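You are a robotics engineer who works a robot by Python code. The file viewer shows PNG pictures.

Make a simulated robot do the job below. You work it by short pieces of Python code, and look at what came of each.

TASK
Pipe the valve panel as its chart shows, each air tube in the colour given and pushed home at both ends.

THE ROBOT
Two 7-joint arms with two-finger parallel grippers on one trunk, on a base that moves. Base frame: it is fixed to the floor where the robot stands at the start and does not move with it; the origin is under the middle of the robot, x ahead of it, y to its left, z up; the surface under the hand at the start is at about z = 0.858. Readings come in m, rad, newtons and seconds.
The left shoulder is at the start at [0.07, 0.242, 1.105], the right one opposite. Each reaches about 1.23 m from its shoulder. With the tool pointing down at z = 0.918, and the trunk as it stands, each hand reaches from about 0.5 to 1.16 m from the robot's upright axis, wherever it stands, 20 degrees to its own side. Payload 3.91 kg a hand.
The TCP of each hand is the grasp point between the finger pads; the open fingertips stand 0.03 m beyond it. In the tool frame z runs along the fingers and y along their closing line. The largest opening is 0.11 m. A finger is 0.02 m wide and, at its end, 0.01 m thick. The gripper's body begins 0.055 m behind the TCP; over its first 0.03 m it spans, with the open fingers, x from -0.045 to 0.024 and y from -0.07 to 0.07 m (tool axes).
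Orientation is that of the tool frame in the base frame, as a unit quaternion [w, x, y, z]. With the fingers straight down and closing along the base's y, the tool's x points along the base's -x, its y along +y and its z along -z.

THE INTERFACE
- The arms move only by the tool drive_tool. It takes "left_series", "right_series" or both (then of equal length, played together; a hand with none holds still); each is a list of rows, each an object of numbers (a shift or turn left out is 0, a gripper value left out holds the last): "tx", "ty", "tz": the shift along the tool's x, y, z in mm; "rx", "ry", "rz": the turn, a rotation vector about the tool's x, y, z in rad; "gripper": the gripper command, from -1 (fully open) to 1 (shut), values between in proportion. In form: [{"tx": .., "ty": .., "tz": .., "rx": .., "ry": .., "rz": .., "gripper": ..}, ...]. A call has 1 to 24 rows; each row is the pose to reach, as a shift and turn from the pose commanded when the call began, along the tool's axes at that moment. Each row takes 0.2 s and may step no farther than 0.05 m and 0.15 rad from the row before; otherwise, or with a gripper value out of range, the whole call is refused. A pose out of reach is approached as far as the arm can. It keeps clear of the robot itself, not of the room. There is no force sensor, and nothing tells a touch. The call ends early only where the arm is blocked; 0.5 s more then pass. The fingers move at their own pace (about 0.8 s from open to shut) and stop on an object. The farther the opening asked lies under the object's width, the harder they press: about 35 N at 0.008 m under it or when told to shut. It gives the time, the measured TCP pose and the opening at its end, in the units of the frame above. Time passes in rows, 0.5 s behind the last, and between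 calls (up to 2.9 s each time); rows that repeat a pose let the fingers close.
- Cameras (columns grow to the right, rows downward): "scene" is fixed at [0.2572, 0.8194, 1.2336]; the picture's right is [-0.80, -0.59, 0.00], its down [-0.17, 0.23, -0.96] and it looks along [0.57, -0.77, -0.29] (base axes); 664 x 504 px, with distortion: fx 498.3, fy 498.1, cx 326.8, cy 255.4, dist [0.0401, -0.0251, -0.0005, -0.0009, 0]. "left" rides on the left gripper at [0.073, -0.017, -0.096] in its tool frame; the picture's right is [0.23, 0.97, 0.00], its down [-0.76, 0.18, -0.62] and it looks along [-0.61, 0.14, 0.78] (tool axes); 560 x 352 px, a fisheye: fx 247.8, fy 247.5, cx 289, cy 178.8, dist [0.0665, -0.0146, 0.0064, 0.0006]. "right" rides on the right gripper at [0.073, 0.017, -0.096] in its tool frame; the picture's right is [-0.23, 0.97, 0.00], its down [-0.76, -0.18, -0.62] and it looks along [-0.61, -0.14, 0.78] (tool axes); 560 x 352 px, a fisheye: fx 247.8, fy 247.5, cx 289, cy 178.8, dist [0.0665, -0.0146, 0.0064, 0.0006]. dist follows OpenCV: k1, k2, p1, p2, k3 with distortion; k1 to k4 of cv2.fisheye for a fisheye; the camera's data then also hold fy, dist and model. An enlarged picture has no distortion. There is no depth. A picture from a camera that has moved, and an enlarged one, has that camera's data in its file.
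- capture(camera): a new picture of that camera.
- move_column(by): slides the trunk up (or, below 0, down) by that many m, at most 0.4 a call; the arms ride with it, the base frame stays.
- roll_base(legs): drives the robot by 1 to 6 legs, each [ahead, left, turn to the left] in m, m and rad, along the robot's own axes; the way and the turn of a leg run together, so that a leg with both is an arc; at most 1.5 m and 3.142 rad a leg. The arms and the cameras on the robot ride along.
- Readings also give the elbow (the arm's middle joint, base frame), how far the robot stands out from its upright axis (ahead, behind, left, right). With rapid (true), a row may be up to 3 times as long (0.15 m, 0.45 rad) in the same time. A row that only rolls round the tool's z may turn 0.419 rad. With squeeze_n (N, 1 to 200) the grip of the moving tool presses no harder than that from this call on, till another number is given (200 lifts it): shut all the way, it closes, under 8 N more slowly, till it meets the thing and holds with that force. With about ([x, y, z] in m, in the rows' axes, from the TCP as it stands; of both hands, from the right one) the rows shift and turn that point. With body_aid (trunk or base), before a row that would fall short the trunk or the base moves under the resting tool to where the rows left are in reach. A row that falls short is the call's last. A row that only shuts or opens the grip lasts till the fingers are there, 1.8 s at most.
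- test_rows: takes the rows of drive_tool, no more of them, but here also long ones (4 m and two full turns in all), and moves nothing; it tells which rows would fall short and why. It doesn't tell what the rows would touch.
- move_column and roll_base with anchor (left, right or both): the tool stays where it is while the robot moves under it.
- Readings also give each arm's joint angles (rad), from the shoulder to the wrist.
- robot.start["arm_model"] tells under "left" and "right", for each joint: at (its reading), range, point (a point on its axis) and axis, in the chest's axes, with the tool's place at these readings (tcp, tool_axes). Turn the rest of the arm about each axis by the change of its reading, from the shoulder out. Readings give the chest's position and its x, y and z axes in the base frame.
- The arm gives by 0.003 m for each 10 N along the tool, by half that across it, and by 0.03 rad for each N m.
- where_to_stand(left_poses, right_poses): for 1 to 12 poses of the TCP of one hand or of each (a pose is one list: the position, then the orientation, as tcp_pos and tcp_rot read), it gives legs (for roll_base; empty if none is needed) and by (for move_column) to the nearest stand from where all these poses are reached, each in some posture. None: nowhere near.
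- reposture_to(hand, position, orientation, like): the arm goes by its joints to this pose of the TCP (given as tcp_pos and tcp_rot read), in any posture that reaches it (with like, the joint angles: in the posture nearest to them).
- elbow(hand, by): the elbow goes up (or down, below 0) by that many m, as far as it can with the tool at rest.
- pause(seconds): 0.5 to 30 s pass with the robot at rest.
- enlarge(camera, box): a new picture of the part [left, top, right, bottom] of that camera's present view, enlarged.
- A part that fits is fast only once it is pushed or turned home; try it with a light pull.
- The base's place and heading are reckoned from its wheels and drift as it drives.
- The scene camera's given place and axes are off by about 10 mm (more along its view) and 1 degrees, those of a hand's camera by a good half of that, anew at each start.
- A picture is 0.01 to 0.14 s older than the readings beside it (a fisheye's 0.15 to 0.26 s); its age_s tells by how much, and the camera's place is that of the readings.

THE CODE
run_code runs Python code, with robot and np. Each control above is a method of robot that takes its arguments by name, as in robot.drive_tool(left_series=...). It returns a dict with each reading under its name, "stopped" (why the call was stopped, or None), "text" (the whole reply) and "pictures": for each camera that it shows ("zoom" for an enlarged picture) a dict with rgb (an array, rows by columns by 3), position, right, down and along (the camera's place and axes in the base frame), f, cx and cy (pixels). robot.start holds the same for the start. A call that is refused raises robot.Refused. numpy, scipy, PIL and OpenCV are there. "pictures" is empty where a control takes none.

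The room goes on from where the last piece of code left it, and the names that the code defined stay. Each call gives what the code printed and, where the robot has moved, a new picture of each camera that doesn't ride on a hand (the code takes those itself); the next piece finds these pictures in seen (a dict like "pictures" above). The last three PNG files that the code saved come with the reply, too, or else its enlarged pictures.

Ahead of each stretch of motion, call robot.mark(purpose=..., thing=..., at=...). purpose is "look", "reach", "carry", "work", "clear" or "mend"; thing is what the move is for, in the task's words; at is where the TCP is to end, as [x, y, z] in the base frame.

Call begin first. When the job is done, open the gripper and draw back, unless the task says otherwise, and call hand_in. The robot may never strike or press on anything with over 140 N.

Request:
begin()

```text
The code runs in /workdir/runs/start0.
time_s: 0.0
left_tcp_pos: [0.7144, 0.5084, 1.1598]
left_tcp_rot: [0.0, 0.0, 1.0, -0.001]
left_gripper_width: 0.1102
left_joint angles: [-0.44, 2.159, 0.52, 1.737, 2.087, -1.485, 0.424]
left_elbow: [0.2317, 0.6843, 1.3777]
right_tcp_pos: [0.6294, -0.1228, 1.2014]
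right_tcp_rot: [-0.001, 0.0, 1.0, -0.001]
right_gripper_width: 0.1101
right_joint angles: [1.777, 0.714, -1.222, 1.986, -1.222, 1.936, -1.778]
right_elbow: [0.4939, -0.5704, 1.2028]
trunk travel left (down, up): [-0.55, 0.39]
robot x, y, heading: [-0.003, 0.0008, 0.002]
stands out: [0.766, 0.27, 0.782, 0.658]
chest position: [0.0103, 0.0019, 1.105]
chest axes: [[1.0, 0.0, -0.0085], [0.0, 1.0, -0.0018], [0.0085, 0.0018, 1.0]]
at 0 s; pictures: scene
```

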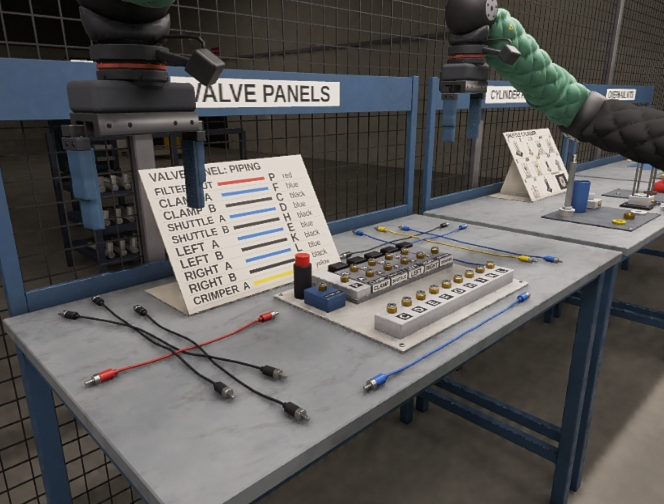

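```python
import numpy as np, cv2
from PIL import Image
print(robot.start.keys())
print(robot.start['text'] if 'text' in robot.start else '')
print(robot.start['arm_model'])
def save(p,n,s=1):
    im=Image.fromarray(p['rgb'])
    if s!=1: im=im.resize((int(im.width*s),int(im.height*s)),Image.LANCZOS)
    im.save(n)
r=robot.capture(camera='left'); pl=r['pictures']['left']; save(pl,'l.png',2)
print({k:v for k,v in pl.items() if k!='rgb'})
r=robot.capture(camera='right'); pr=r['pictures']['right']; save(pr,'r.png',2)
print({k:v for k,v in pr.items() if k!='rgb'})
r=robot.enlarge(camera='scene',box=[130,140,350,320]); z=r['pictures']['zoom']; save(z,'z.png')
print({k:v for k,v in z.items() if k!='rgb'}, z['rgb'].shape)
```

```text
dict_keys(['stopped', 'text', 'time_s', 'left_tcp_pos', 'left_tcp_rot', 'left_gripper_width', 'left_joint angles', 'left_elbow', 'right_tcp_pos', 'right_tcp_rot', 'right_gripper_width', 'right_joint angles', 'right_elbow', 'trunk travel left (down, up)', 'robot x, y, heading', 'stands out', 'chest position', 'chest axes', 'pictures', 'arm_model'])
time_s: 0.0
left_tcp_pos: [0.7144, 0.5084, 1.1598]
left_tcp_rot: [0.0, 0.0, 1.0, -0.001]
left_gripper_width: 0.1102
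left_joint angles: [-0.44, 2.159, 0.52, 1.737, 2.087, -1.485, 0.424]
left_elbow: [0.2317, 0.6843, 1.3777]
right_tcp_pos: [0.6294, -0.1228, 1.2014]
right_tcp_rot: [-0.001, 0.0, 1.0, -0.001]
right_gripper_width: 0.1101
right_joint angles: [1.777, 0.714, -1.222, 1.986, -1.222, 1.936, -1.778]
right_elbow: [0.4939, -0.5704, 1.2028]
trunk travel left (down, up): [-0.55, 0.39]
robot x, y, heading: [-0.003, 0.0008, 0.002]
stands out: [0.766, 0.27, 0.782, 0.658]
chest position: [0.0103, 0.0019, 1.105]
chest axes: [[1.0, 0.0, -0.0085], [0.0, 1.0, -0.0018], [0.0085, 0.0018, 1.0]]
{'left': {'at': [-0.43982, 2.15932, 0.52063, 1.7366, 2.08741, -1.48597, 0.42446], 'range': [[-1.15192, 2.96706], [-0.40143, 2.56563], [-2.56563, 2.56563], [0.03491, 2.51327], [-2.86234, 2.86234], [-2.00713, 2.00713], [-3.00197, 3.00197]], 'point': [[0.0606, 0.1539, 0.0015], [0.0606, 0.2405, 0.0017], [0.0983, 0.3753, 0.0838], [0.2218, 0.6796, 0.2757], [0.3815, 0.6429, 0.283], [0.6902, 0.5038, 0.2589], [0.6911, 0.504, 0.2039]], 'axis': [[0.0, -1.0, -0.0018], [0.9084, 0.0008, -0.418], [-0.232, -0.8309, -0.5058], [0.1503, 0.4831, -0.8626], [-0.9095, 0.4096, 0.0709], [-0.4112, -0.9115, -0.0095], [-0.0166, -0.0029, 0.9999]], 'slides': [False, False, False, False, False, False, False], 'tcp': [0.6933, 0.5044, 0.0689], 'tool_axes': [[-0.9999, -0.0005, -0.0166], [-0.0006, 1.0, 0.0029], [0.0166, 0.0029, -0.9999]]}, 'right': {'at': [1.77622, 0.71367, -1.2226, 1.98549, -1.22156, 1.9354, -1.77762], 'range': [[-1.15192, 2.96706], [-0.40143, 2.56563], [-2.56563, 2.56563], [0.03491, 2.51327], [-2.86234, 2.86234], [-2.00713, 2.00713], [-3.00197, 3.00197]], 'point': [[0.0606, -0.1579, 0.001], [0.0606, -0.2445, 0.0008], [0.1805, -0.3507, 0.0267], [0.4798, -0.5723, 0.1043], [0.5426, -0.438, 0.1744], [0.6058, -0.1279, 0.2972],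 [0.6067, -0.1278, 0.2422]], 'axis': [[0.0, -1.0, -0.0018], [0.2123, 0.0018, -0.9772], [0.7388, -0.6548, 0.1593], [-0.4179, -0.2596, 0.8706], [0.1863, 0.9134, 0.3618], [-0.9785, 0.2056, -0.0152], [0.016, 0.0024, -0.9999]], 'slides': [False, False, False, False, False, False, False], 'tcp': [0.6089, -0.1275, 0.1073], 'tool_axes': [[-0.9999, 0.0002, -0.016], [0.0002, 1.0, 0.0024], [0.016, 0.0024, -0.9999]]}}
{'position': array([0.6409, 0.4929, 1.2541]), 'right': array([-2.269e-01,  9.739e-01, -1.000e-04]), 'down': array([0.7626, 0.1776, 0.6221]), 'along': array([ 0.6059,  0.1411, -0.7829]), 'f': 247.8, 'cx': 289.0, 'cy': 178.8, 'fy': 247.5, 'dist': array([ 0.0665, -0.0146,  0.0064,  0.0006]), 'model': 'fisheye', 'age_s': 0.227}
{'position': array([ 0.5577, -0.106 ,  1.2962]), 'right': array([ 0.2282,  0.9736, -0.0018]), 'down': array([ 0.7617, -0.1773,  0.6231]), 'along': array([ 0.6064, -0.1436, -0.7821]), 'f': 247.8, 'cx': 289.0, 'cy': 178.8, 'fy': 247.5, 'dist': array([ 0.0665, -0.0146,  0.0064,  0.0006]), 'model': 'fisheye', 'age_s': 0.197}
{'position': array([0.2572, 0.8194, 1.2336]), 'right': array([-0.8038, -0.5949,  0.    ]), 'down': array([-0.1711,  0.2313, -0.9577]), 'along': array([ 0.5697, -0.7698, -0.2877]), 'f': 1398.6, 'cx': 573.6, 'cy': 323.0, 'age_s': 0.03} (504, 664, 3)
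at 0 s; pictures: l.png, r.png, z.png
```

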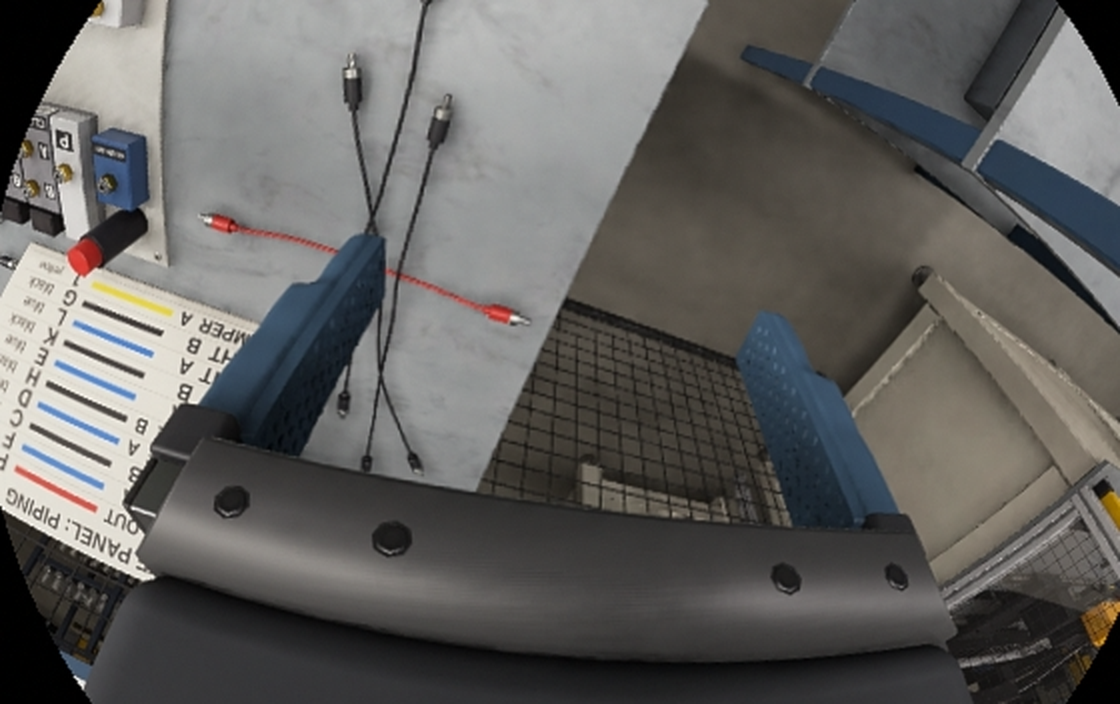

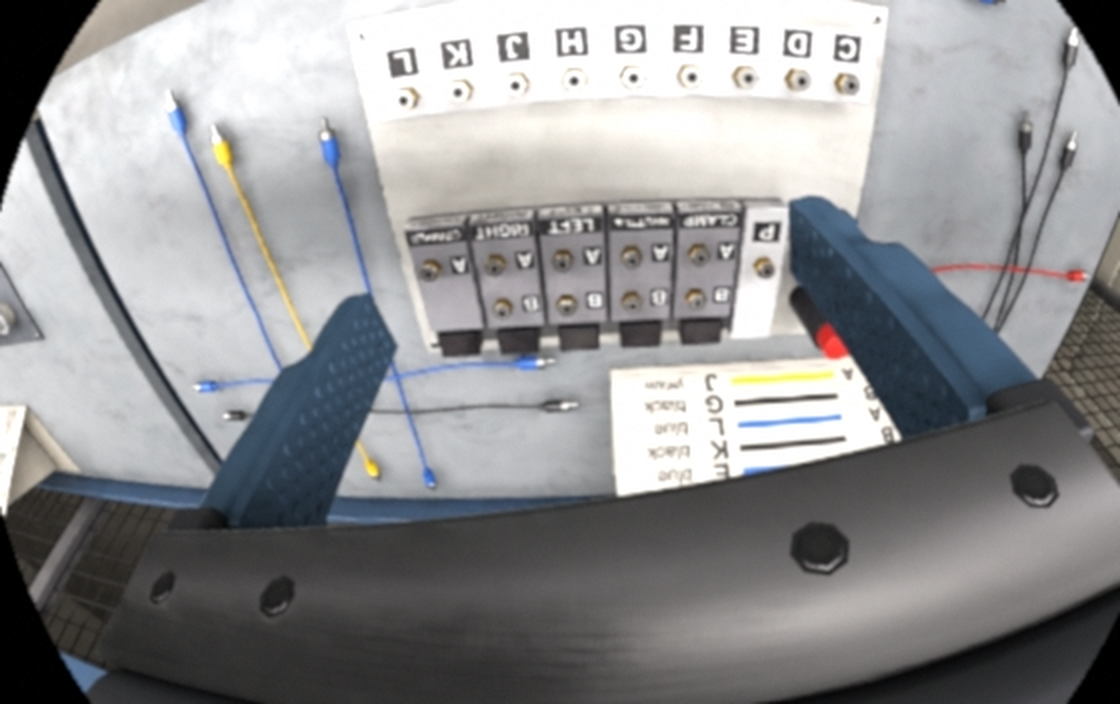

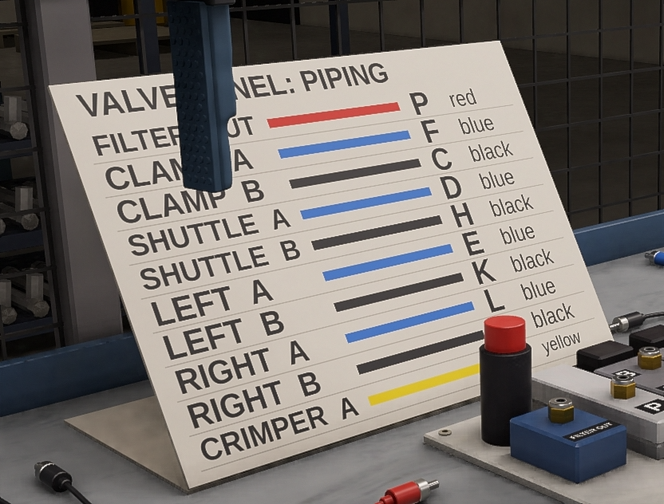

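```python
def zoom(cam,box,n):
    r=robot.enlarge(camera=cam,box=box); z=r['pictures']['zoom']; save(z,n); return z
z1=zoom('scene',[270,215,410,325],'z1.png')
z2=zoom('scene',[360,230,540,370],'z2.png')
z3=zoom('scene',[190,340,330,440],'z3.png')
```

```text
at 0 s; pictures: z1.png, z2.png, z3.png
```

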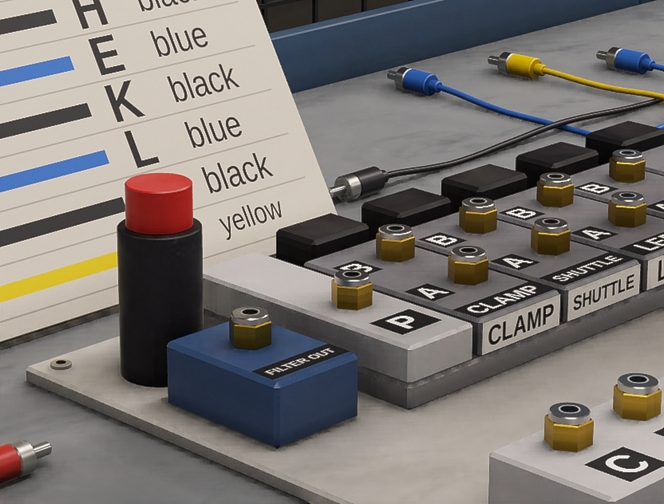

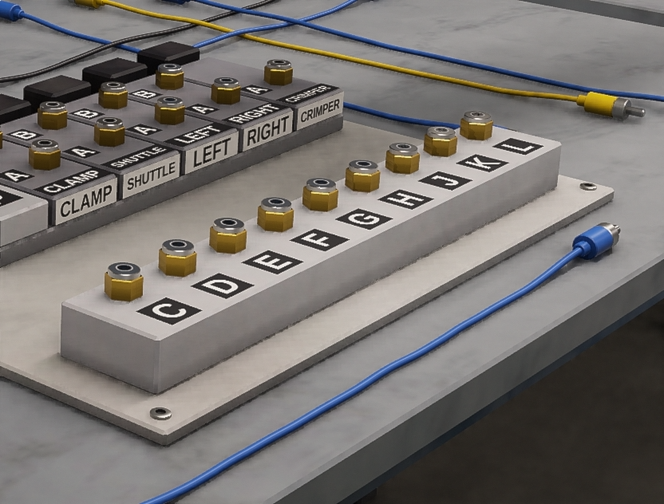

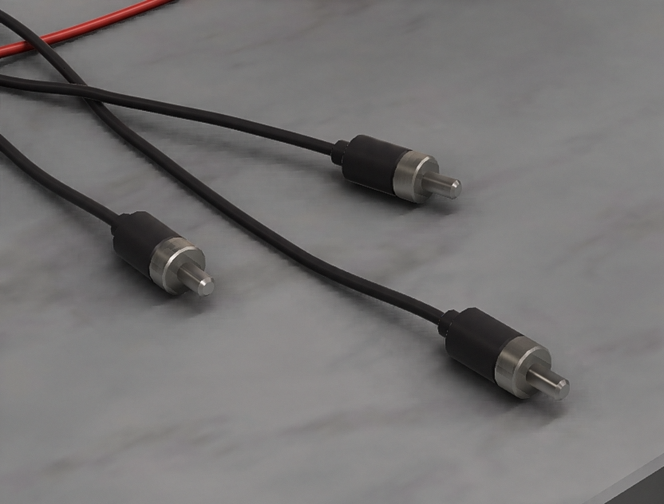

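```python
zr1=zoom('right',[170,0,450,200],'z1.png')
zr2=zoom('right',[60,30,300,260],'z2.png')
zl1=zoom('left',[80,0,290,250],'z3.png')
for z in (zr1,zr2,zl1): print({k:v for k,v in z.items() if k!='rgb'}, z['rgb'].shape)
```

```text
{'position': array([ 0.5577, -0.106 ,  1.2962]), 'right': array([ 0.2282,  0.9736, -0.0018]), 'down': array([ 0.7617, -0.1773,  0.6231]), 'along': array([ 0.6064, -0.1436, -0.7821]), 'f': 374.3, 'cx': 227.7, 'cy': 446.2, 'age_s': 0.197} (560, 560, 3)
{'position': array([ 0.5577, -0.106 ,  1.2962]), 'right': array([ 0.2282,  0.9736, -0.0018]), 'down': array([ 0.7617, -0.1773,  0.6231]), 'along': array([ 0.6064, -0.1436, -0.7821]), 'f': 381.8, 'cx': 541.1, 'cy': 369.8, 'age_s': 0.197} (560, 560, 3)
{'position': array([0.6409, 0.4929, 1.2541]), 'right': array([-2.269e-01,  9.739e-01, -1.000e-04]), 'down': array([0.7626, 0.1776, 0.6221]), 'along': array([ 0.6059,  0.1411, -0.7829]), 'f': 376.5, 'cx': 524.4, 'cy': 420.4, 'age_s': 0.227} (560, 560, 3)
at 0 s; pictures: z1.png, z2.png, z3.png
```

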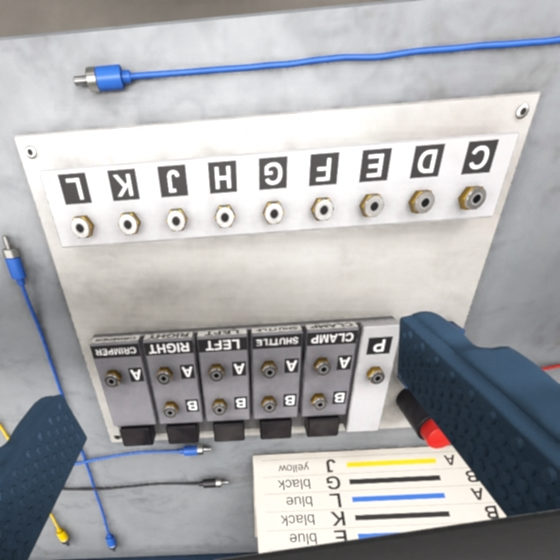

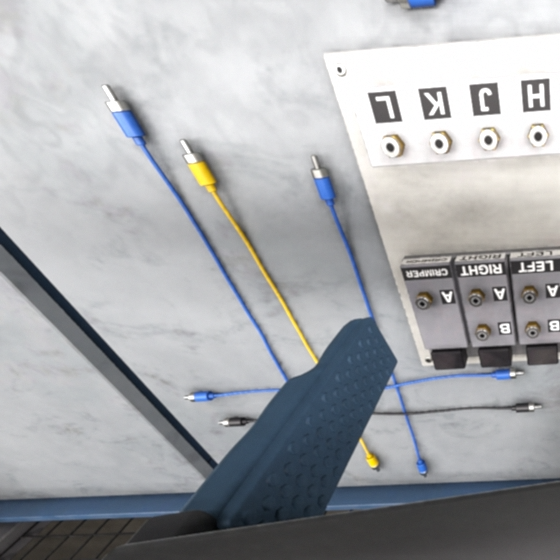

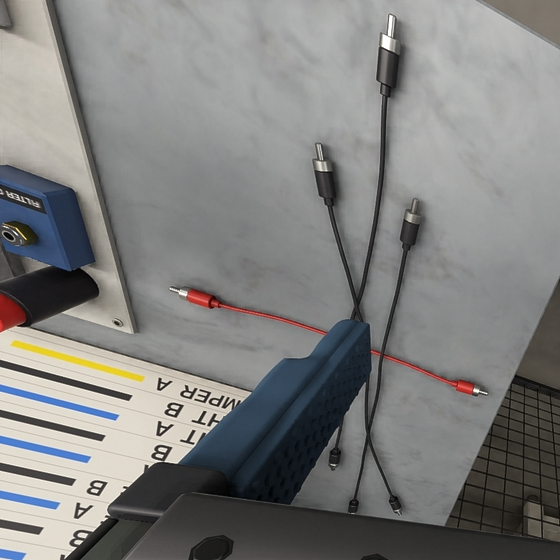

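```python
z4=zoom('scene',[330,190,570,310],'z4.png')
z5=zoom('scene',[40,270,320,440],'z5.png')
z6=zoom('scene',[340,270,560,410],'z6.png')
```

```text
at 0 s; pictures: z4.png, z5.png, z6.png
```

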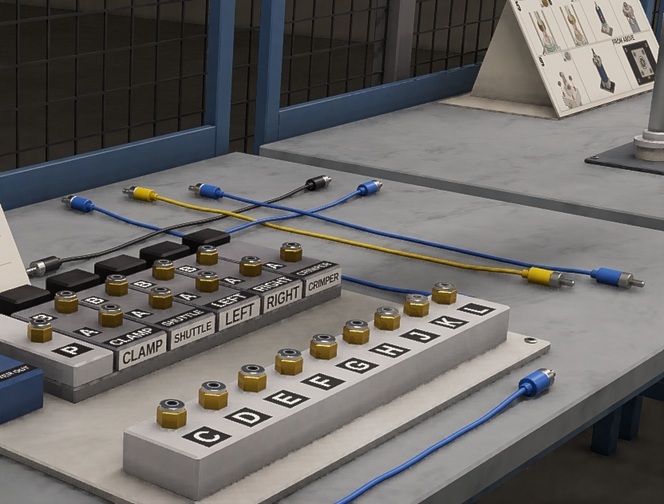

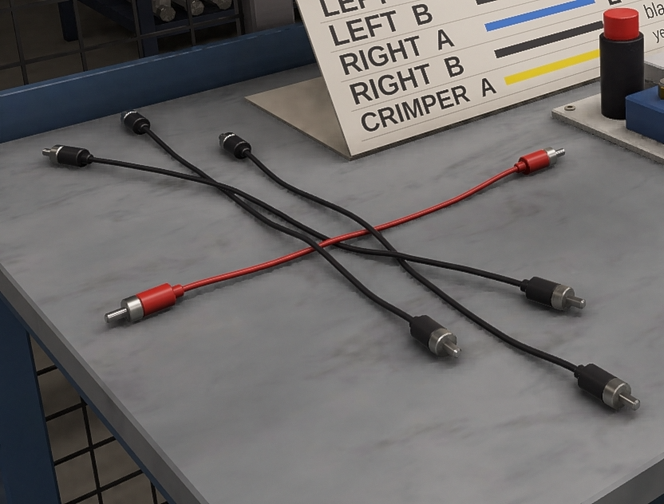

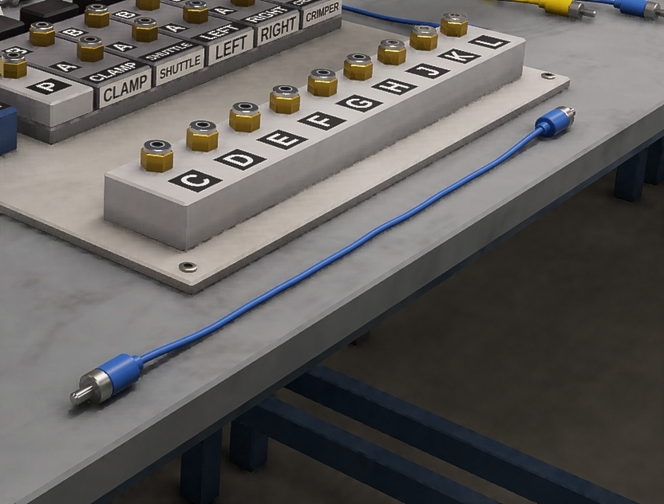

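```python
def camR(p): return np.array([p['right'],p['down'],p['along']]).T
def ray(p,uv):
    uv=np.array(uv,float).reshape(-1,1,2)
    K=np.array([[p['f'],0,p['cx']],[0,p.get('fy',p['f']),p['cy']],[0,0,1]])
    if p.get('model')=='fisheye':
        n=cv2.fisheye.undistortPoints(uv,K,np.array(p['dist'],float)).reshape(-1,2)
    elif 'dist' in p:
        n=cv2.undistortPoints(uv,K,np.array(p['dist'],float)).reshape(-1,2)
    else:
        n=(uv.reshape(-1,2)-[p['cx'],p['cy']])/p['f']
    d=np.c_[n,np.ones(len(n))]@camR(p).T
    return d/np.linalg.norm(d,axis=1,keepdims=True)
def onz(p,uv,z):
    d=ray(p,uv); o=np.array(p['position'])
    return o+d*((z-o[2])/d[:,2])[:,None]
def tri(obs):
    A=np.zeros((3,3));b=np.zeros(3)
    for p,uv in obs:
        d=ray(p,uv)[0]; M=np.eye(3)-np.outer(d,d); A+=M; b+=M@np.array(p['position'])
    x=np.linalg.solve(A,b)
    res=[np.linalg.norm(np.cross(ray(p,uv)[0],x-np.array(p['position']))) for p,uv in obs]
    return x,np.array(res)
np.set_printoptions(precision=4,suppress=True,linewidth=150)
ports_r={'C':(476,197),'D':(425,201),'E':(373,205),'F':(322,209),'G':(274,213),'H':(225,216),'J':(177,220),'K':(129,224),'L':(80,228),
 'P':(378,377),'CLA':(323,367),'CLB':(320,403),'SHA':(269,370),'SHB':(269,405),'LA':(215,373),'LB':(219,408),'RA':(163,377),'RB':(171,410),'CR':(111,379)}
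ports_s2={'C':(124,268),'D':(177,245),'E':(227,223),'F':(274,203),'G':(319,183),'H':(362,165),'J':(402,148),'K':(440,131),'L':(476,116),'CLA':(44,144),'CLB':(-100,0),'SHA':(108,121),'SHB':(52,105),'LA':(169,100),'LB':(113,85),'RA':(226,81),'RB':(170,67),'CR':(278,63)}
for k in ports_s2:
    if k=='CLB':continue
    print(k,*tri([(zr1,ports_r[k]),(z2,ports_s2[k])]))
for k,uv in {'P':(351,275),'FO':(250,314),'CLB':(395,230),'CLA':(467,252)}.items():
    if k in ports_r: print(k,*tri([(zr1,ports_r[k]),(z1,uv)]))
print('FO',*tri([(zl1,(9,234)),(z1,(250,314))]))
print('left plugs (tip, rear)')
for n,a,b in [('k1',(392,17),(637,405)),('k1r',(386,95),(577,369)),('k2',(319,145),(583,305)),('k2r',(329,204),(522,285)),('k3',(416,200),(457,352)),('k3r',(406,248),(412,322)),('r',(172,290),(563,152)),('rr',(219,304),(516,169)),('r2',(487,393),(108,319)),('r2r',(452,383),(183,290)),('screw',(119,322),(570,107))]:
    print(n,*tri([(zl1,a),(z5,b)]))
```

```text
C [0.644  0.1008 0.9002] [0.0036 0.0036]
D [0.6374 0.0575 0.8998] [0.0041 0.0041]
E [0.6309 0.0129 0.8992] [0.005 0.005]
F [ 0.6244 -0.0316  0.8985] [0.0058 0.0058]
G [ 0.6175 -0.0745  0.8993] [0.0058 0.0058]
H [ 0.61   -0.1182  0.8994] [0.0062 0.0062]
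J [ 0.6032 -0.1616  0.8996] [0.0064 0.0064]
K [ 0.5963 -0.2053  0.9002] [0.0066 0.0066]
L [ 0.5895 -0.2505  0.8999] [0.0072 0.0072]
CLA [ 0.7798 -0.0432  0.8981] [0.0027 0.0027]
SHA [ 0.7707 -0.1048  0.8978] [0.0039 0.0039]
SHB [ 0.8172 -0.113   0.898 ] [0.0027 0.0027]
LA [ 0.7611 -0.1674  0.8975] [0.0048 0.0048]
LB [ 0.8079 -0.175   0.8978] [0.0033 0.0033]
RA [ 0.7519 -0.2291  0.8975] [0.0045 0.0045]
RB [ 0.7973 -0.2348  0.8981] [0.0038 0.0038]
CR [ 0.7415 -0.2901  0.8976] [0.0059 0.0059]
P [0.8048 0.0181 0.8996] [0.0009 0.0009]
CLB [ 0.8267 -0.0511  0.8984] [0.0013 0.0013]
CLA [ 0.7799 -0.0432  0.898 ] [0.0028 0.0028]
FO [0.8184 0.0744 0.8959] [0.0015 0.0015]
left plugs (tip, rear)
k1 [0.6053 0.3846 0.8472] [0.0021 0.0021]
k1r [0.6514 0.3809 0.8494] [0.0019 0.0019]
k2 [0.6984 0.3225 0.8458] [0.0014 0.0014]
k2r [0.744  0.3282 0.8472] [0.0022 0.0022]
k3 [0.7214 0.4074 0.8468] [0.0011 0.0011]
k3r [0.7673 0.4002 0.8465] [0.0018 0.0018]
r [0.867  0.1543 0.8473] [0.0005 0.0005]
rr [0.8726 0.2012 0.8479] [0.0016 0.0016]
r2 [0.9236 0.508  0.8447] [0.0006 0.0006]
r2r [0.918  0.4615 0.8452] [0.0008 0.0008]
screw [0.9156 0.0908 0.8553] [0.0003 0.0003]
at 0 s; pictures: none, as the robot has not moved
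```

```python
import time
za=zoom('scene',[120,310,230,393],'z1.png')
zb=zoom('scene',[375,205,485,288],'z2.png')
zc=zoom('scene',[420,0,620,150],'z3.png')
print(za['f'],zb['f'])
```

```text
3034.2 3020.1
at 0 s; pictures: z1.png, z2.png, z3.png
```

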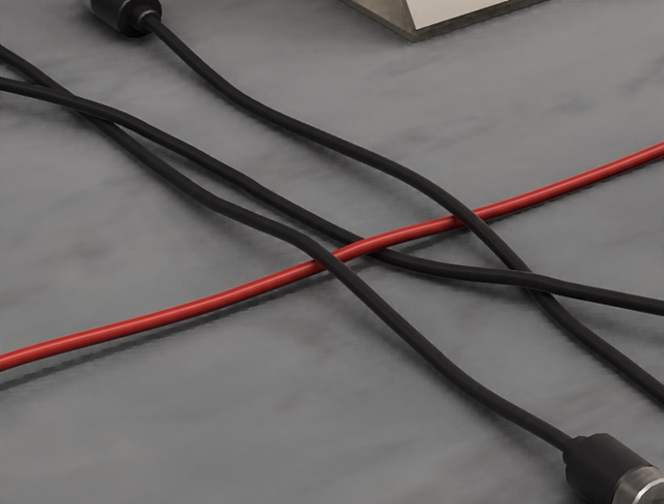

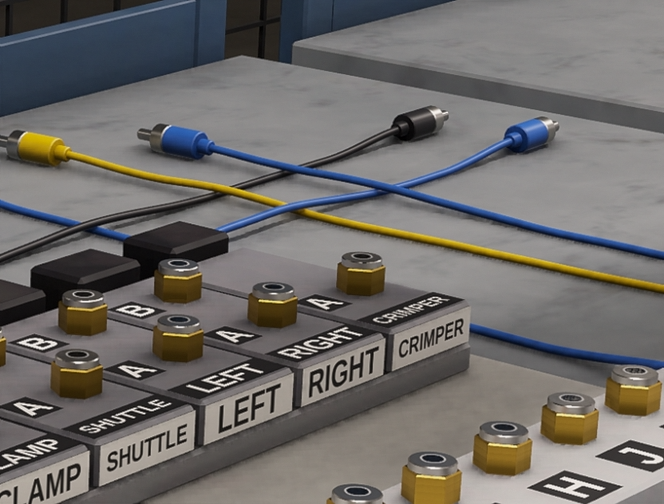

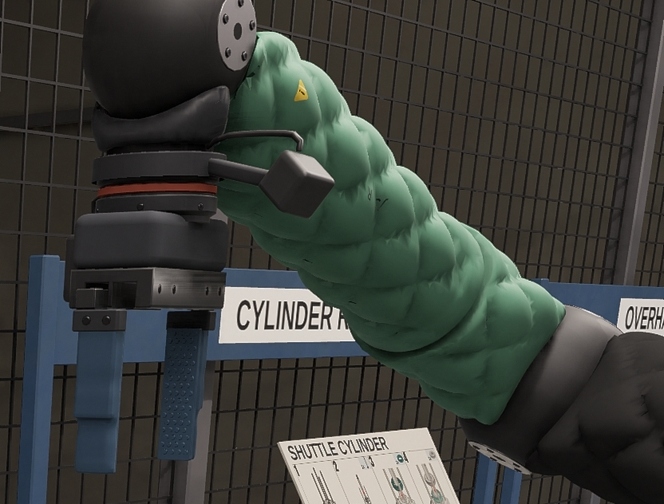

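```python
za=zoom('scene',[0,0,330,250],'z1.png')
zb=zoom('scene',[50,130,230,250],'z2.png')
zc=zoom('scene',[270,265,380,348],'z3.png')
```

```text
at 0 s; pictures: z1.png, z2.png, z3.png
```

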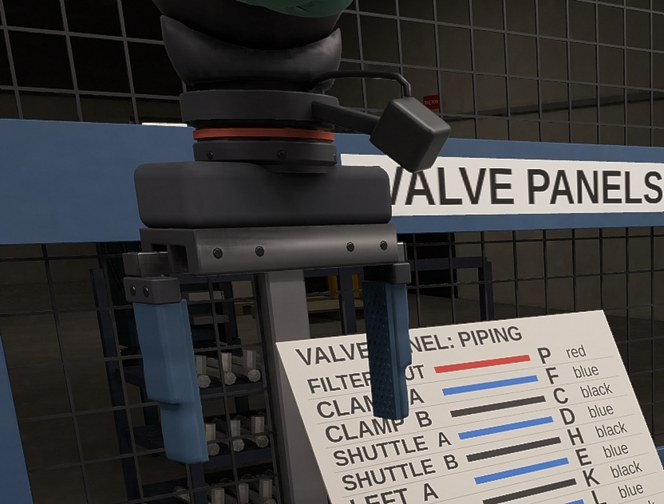

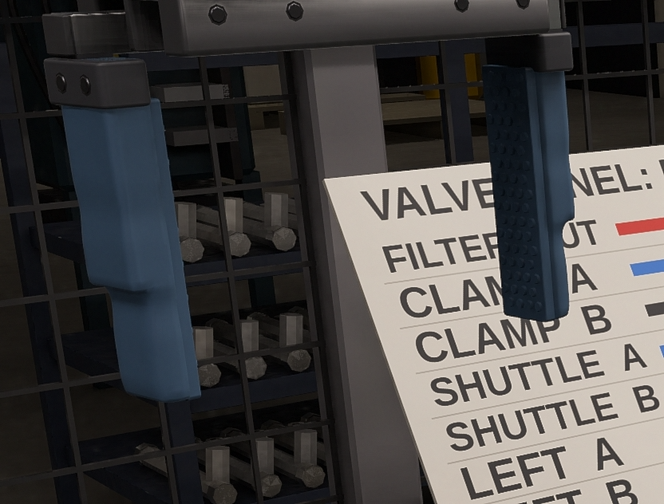

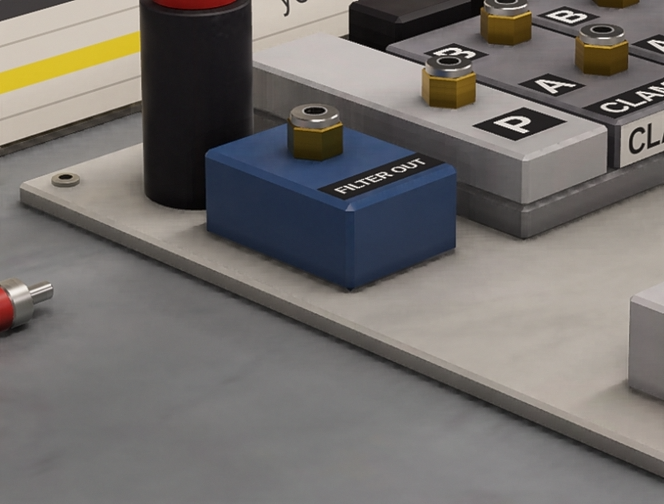

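```python
from scipy.spatial.transform import Rotation as Rot, Slerp
from scipy.optimize import least_squares, minimize
from scipy import ndimage as ndi
def proj(p,X):
    X=np.array(X,float).reshape(-1,3)
    c=(X-np.array(p['position']))@camR(p)
    K=np.array([[p['f'],0,p['cx']],[0,p.get('fy',p['f']),p['cy']],[0,0,1]])
    if p.get('model')=='fisheye':
        r=np.hypot(c[:,0],c[:,1]); th=np.arctan2(r,c[:,2]); k=p['dist']
        td=th*(1+k[0]*th**2+k[1]*th**4+k[2]*th**6+k[3]*th**8)
        n=c[:,:2]*(td/np.maximum(r,1e-12))[:,None]
        return n*[K[0,0],K[1,1]]+[p['cx'],p['cy']]
    if 'dist' in p:
        return cv2.projectPoints(c,np.zeros(3),np.zeros(3),K,np.array(p['dist'],float))[0].reshape(-1,2)
    return c[:,:2]/c[:,2:]*p['f']+[p['cx'],p['cy']]
S0=robot.start['pictures']['scene']
print({k:v for k,v in S0.items() if k!='rgb'})
def cap(cam): return robot.capture(camera=cam)['pictures'][cam]
def enl(cam,box): return robot.enlarge(camera=cam,box=[float(b) for b in box])['pictures']['zoom']
def enl_at(cam,raw,X,w,h=None):
    u,v=proj(raw,X)[0]; H,W=raw['rgb'].shape[:2]
    if h is None: h=w*H/W if cam=='scene' else w
    l=np.clip(u-w/2,0,W-w); t=np.clip(v-h/2,0,H-h)
    return enl(cam,[round(l),round(t),round(l+w),round(t+h)])
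za=enl_at('scene',S0,[0.644,0.1008,0.9],40); save(za,'z1.png'); print(za['f'],za['rgb'].shape)
zb=enl_at('right',pr,[0.6175,-0.0745,0.9],60); save(zb,'z2.png'); print(zb['f'],zb['rgb'].shape)
zc=enl_at('left',pl,[0.628,0.383,0.848],50); save(zc,'z3.png'); print({k:v for k,v in zc.items() if k!='rgb'})
```

```text
{'position': array([0.2572, 0.8194, 1.2336]), 'right': array([-0.8038, -0.5949,  0.    ]), 'down': array([-0.1711,  0.2313, -0.9577]), 'along': array([ 0.5697, -0.7698, -0.2877]), 'f': 498.3, 'cx': 326.8, 'cy': 255.4, 'fy': 498.1, 'dist': array([ 0.0401, -0.0251, -0.0005, -0.0009,  0.    ]), 'model': 'radial', 'age_s': 0.03}
7881.3 (504, 664, 3)
1691.8 (560, 560, 3)
{'position': array([0.6409, 0.4929, 1.2541]), 'right': array([-0.2269,  0.9739, -0.0001]), 'down': array([0.7626, 0.1776, 0.6221]), 'along': array([ 0.6059,  0.1411, -0.7829]), 'f': 1738.2, 'cx': 870.6, 'cy': 1546.4, 'age_s': 0.227}
at 0 s; pictures: z1.png, z2.png, z3.png
```

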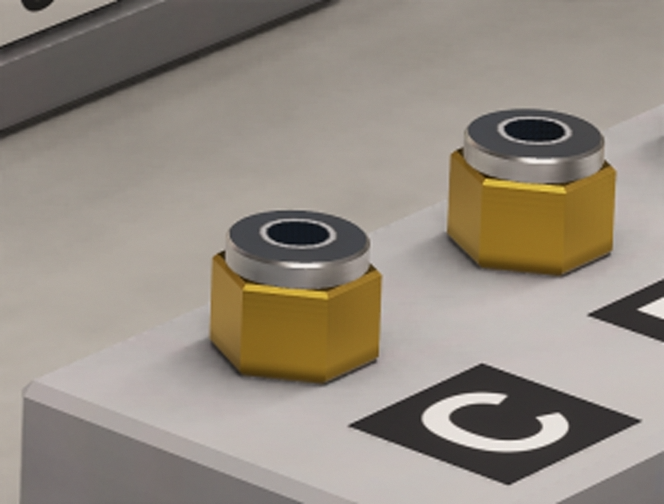

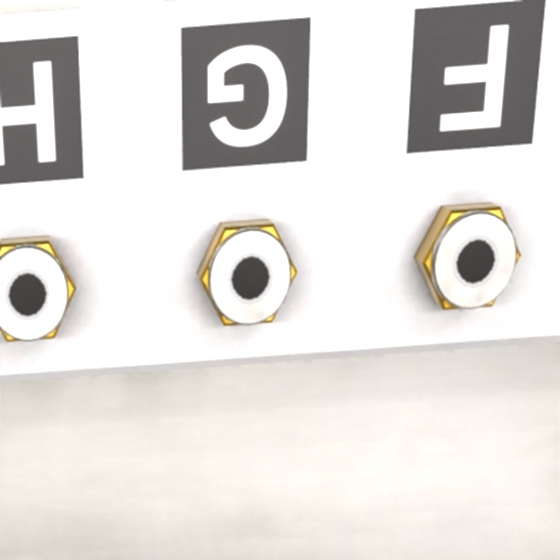

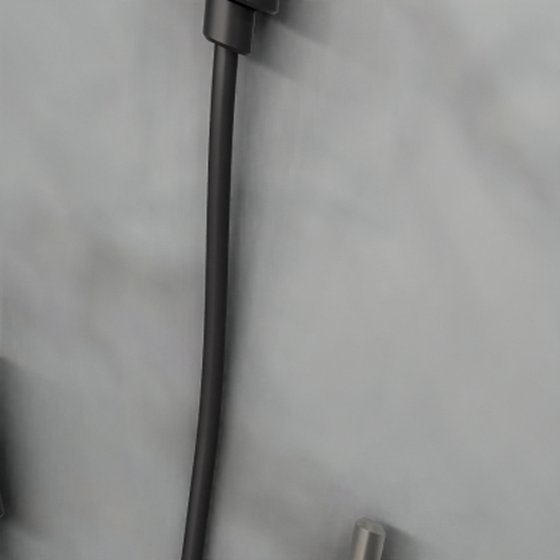

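```python
P0={}
for k in ports_s2:
    if k!='CLB': P0[k]=tri([(zr1,ports_r[k]),(z2,ports_s2[k])])[0]
P0['P']=np.array([0.8048,0.0181,0.8996]);P0['CLB']=np.array([0.8267,-0.0511,0.8984]);P0['FO']=np.array([0.8184,0.0744,0.8959])
def gray(p): return cv2.cvtColor(p['rgb'],cv2.COLOR_RGB2GRAY).astype(np.float32)
def samp(g,uv): return ndi.map_coordinates(g,[uv[...,1],uv[...,0]],order=1,mode='nearest')
def circ(c,r,n=48):
    a=np.linspace(0,2*np.pi,n,endpoint=False); return np.array(c)+r*np.c_[np.cos(a),np.sin(a),0*a]
def find_hole(p,X,search=0.008,rin=0.0031,rout=0.0039):
    # dark disc inside a brighter rim; search in picture space
    g=cv2.GaussianBlur(gray(p),(0,0),0.8)
    c=proj(p,X)[0]
    i1=proj(p,circ(X,rin))-c; i0=proj(p,circ(X,rin*0.5))-c; o1=proj(p,circ(X,rout))-c
    s=np.abs(o1).max()/rout*search
    def score(uv):
        uv=np.array(uv)[...,None,:]
        a=samp(g,uv+i1);b=samp(g,uv+o1);d=samp(g,uv+i0)
        return np.sqrt(np.clip(np.log((b+10)/(np.maximum(a,d)+10)),0,None)).mean(-1)
    st=max(0.5,s/60)
    xs=np.arange(-s,s+st,st); G=np.stack(np.meshgrid(xs,xs),-1)+c
    sc=score(G); i=np.unravel_index(sc.argmax(),sc.shape); b=G[i]
    r=minimize(lambda x:-score(x),b,method='Nelder-Mead',options=dict(initial_simplex=[b,b+[1,0],b+[0,1]],xatol=.02))
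    return r.x,-r.fun
def crop(p,uv,h,out=160,pts=None):
    s=out/(2*h); M=np.array([[s,0,out/2-s*uv[0]],[0,s,out/2-s*uv[1]]])
    im=cv2.warpAffine(p['rgb'],M,(out,out),flags=cv2.INTER_CUBIC)
    if pts is not None:
        for q in pts:
            x,y=M@np.r_[q,1]; cv2.circle(im,(int(round(x*16)),int(round(y*16))),8,(255,0,0),-1,cv2.LINE_AA,4)
    return im
def sheet(ims,nc,name):
    while len(ims)%nc: ims=ims+[np.zeros_like(ims[0])]
    Image.fromarray(np.vstack([np.hstack(ims[i:i+nc]) for i in range(0,len(ims),nc)])).save(name)
OBS={}
for cam,raw,w in (('scene',S0,60),('right',pr,60)):
    ims=[]
    for k,X in P0.items():
        if k=='FO' and cam=='right': continue
        z=enl_at(cam,raw,X,w); uv,sc=find_hole(z,X,0.010)
        OBS[cam,k]=(z,uv,sc)
        d=np.linalg.norm(X-z['position'])
        im=crop(z,uv,z['f']*0.012/d,140,proj(z,circ(X,0.0035,16))-proj(z,X)+uv)
        cv2.putText(im,'%s %.2f'%(k,sc),(2,12),0,0.4,(0,255,0)); ims.append(im)
    sheet(ims,7,cam+'.png')
z=enl_at('left',pl,P0['FO'],60);uv,sc=find_hole(z,P0['FO'],0.01);OBS['left','FO']=(z,uv,sc);print(sc)
z=enl_at('left',pl,P0['P'],60);uv,sc=find_hole(z,P0['P'],0.01);OBS['left','P']=(z,uv,sc);print(sc)
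```

```text
0.9695801734924316
0.497450590133667
at 0 s; pictures: scene.png, right.png
```

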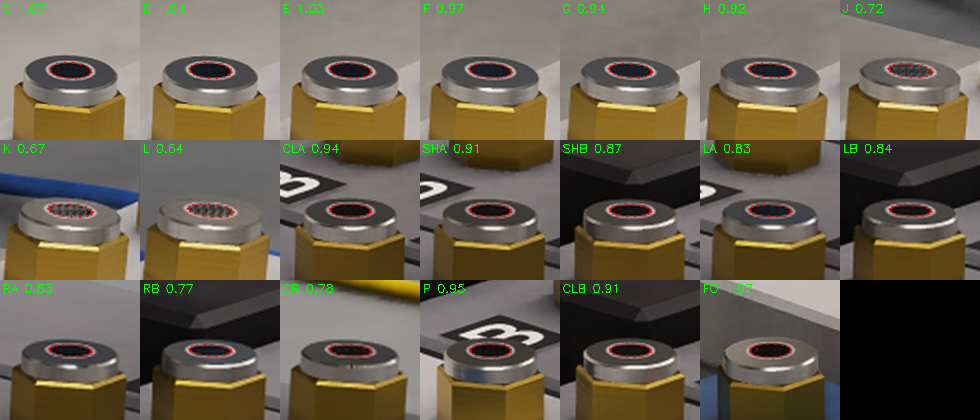

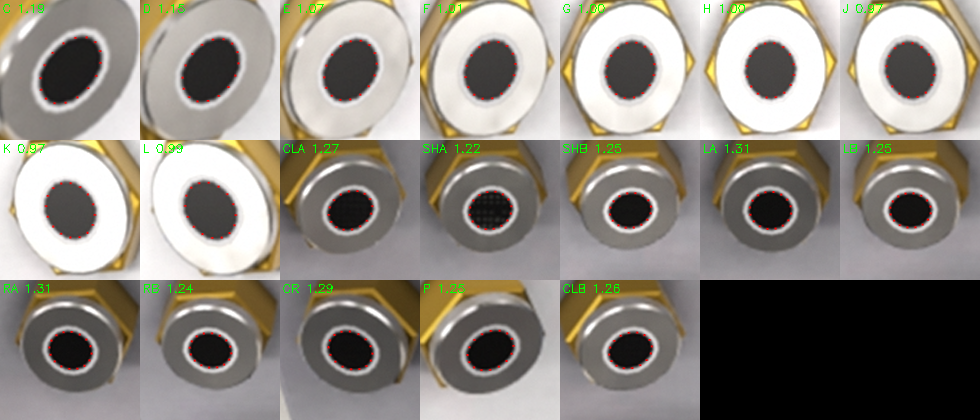

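```python
zL=enl('left',[130,0,280,150]); save(zL,'z1.png',1.6)
zL2=enl('left',[140,170,230,250]); save(zL2,'z2.png',1.2)
zL3=enl('left',[90,80,280,190]); save(zL3,'z3.png',1.6)
for z in (zL,zL2,zL3): print(z['f'],z['cx'],z['cy'])
try:
    z=enl('left',[170,-40,230,20]); print('neg ok',z['f'],z['cx'],z['cy'])
except Exception as e: print(e)
```

```text
647.3 574.0 635.6
1263.7 865.6 97.4
558.9 580.2 408.6
-40.0 is not a number from 0 to 352
at 0 s; pictures: z1.png, z2.png, z3.png
```

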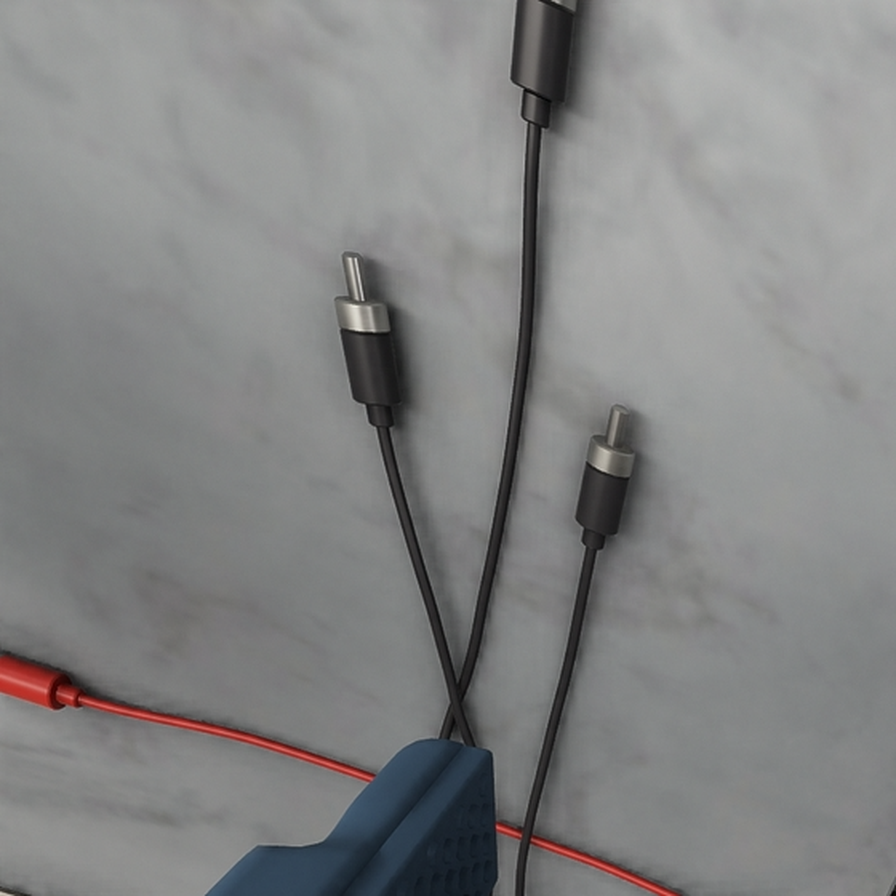

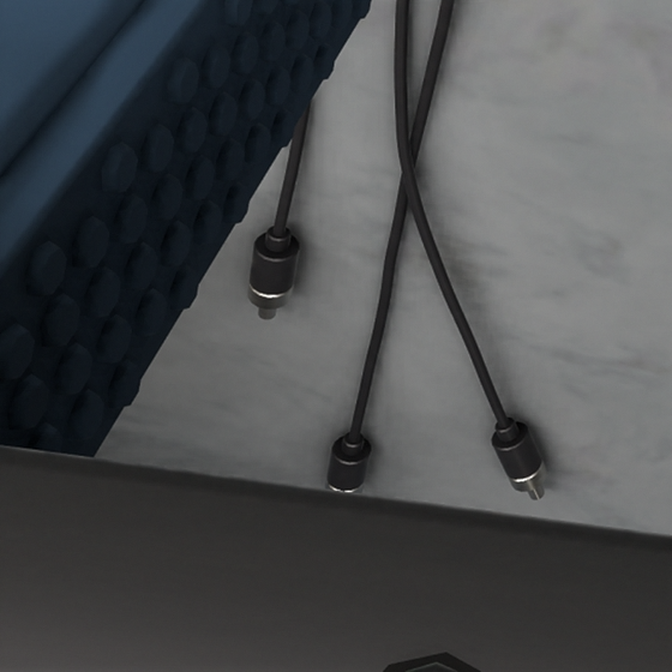

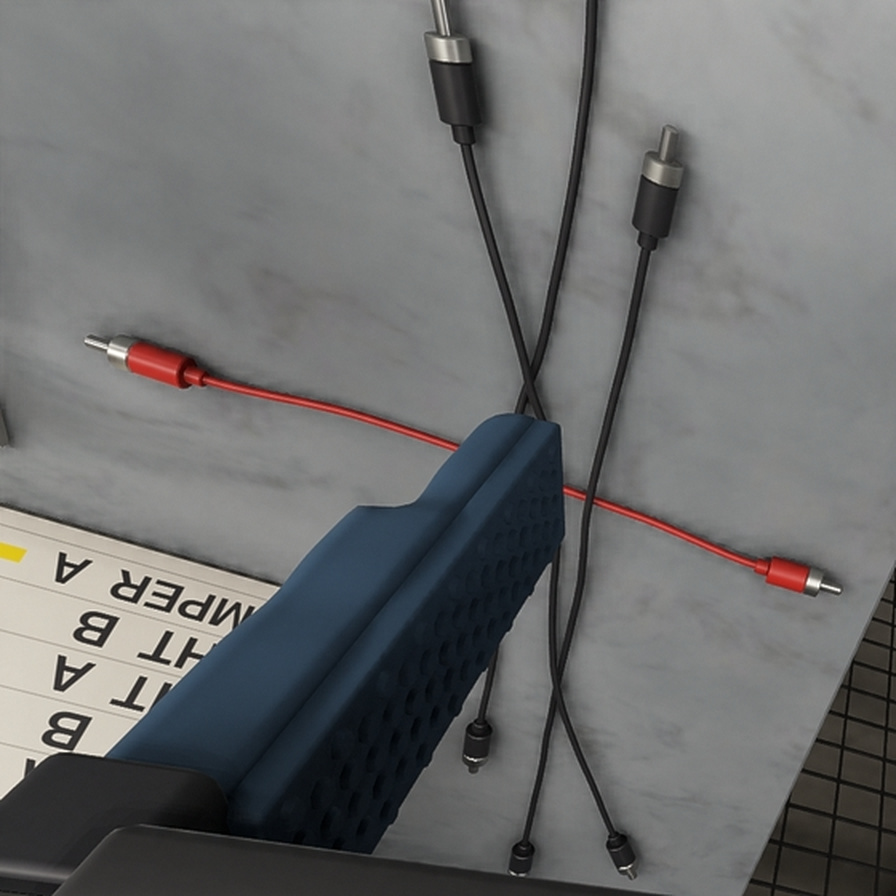

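```python
def rectify(p,X,ax,half=0.035,n=700):
    # virtual view looking at X, with ax to the right
    o=np.array(p['position']); w=np.array(X)-o; d=np.linalg.norm(w); w/=d
    r=ax-w*(ax@w); r/=np.linalg.norm(r); dn=np.cross(w,r)
    xs=(np.arange(n)-n/2)*2*half/n; ys=xs[n//4:3*n//4]
    G=np.array(X)+xs[None,:,None]*r+ys[:,None,None]*dn
    uv=proj(p,G.reshape(-1,3)).reshape(len(ys),n,2).astype(np.float32)
    return cv2.remap(p['rgb'],uv[...,0],uv[...,1],cv2.INTER_CUBIC),d,np.degrees(np.arccos(ax@w))
tip=np.array([0.6984,0.3225,0.8465]);rear=np.array([0.744,0.3282,0.8465]);ax=(tip-rear)/np.linalg.norm(tip-rear)
mid=(tip+rear)/2
za=enl_at('left',pl,mid,50); zb=enl_at('scene',S0,mid,70)
ia,d,an=rectify(za,mid,ax);print(d,an); ib,d,an=rectify(zb,mid,ax);print(d,an)
Image.fromarray(np.vstack([ia,ib])).save('z1.png')
```

```text
0.4479496093312282 97.55531506701153
0.7805304686557726 120.7549321660744
at 0 s; pictures: z1.png
```

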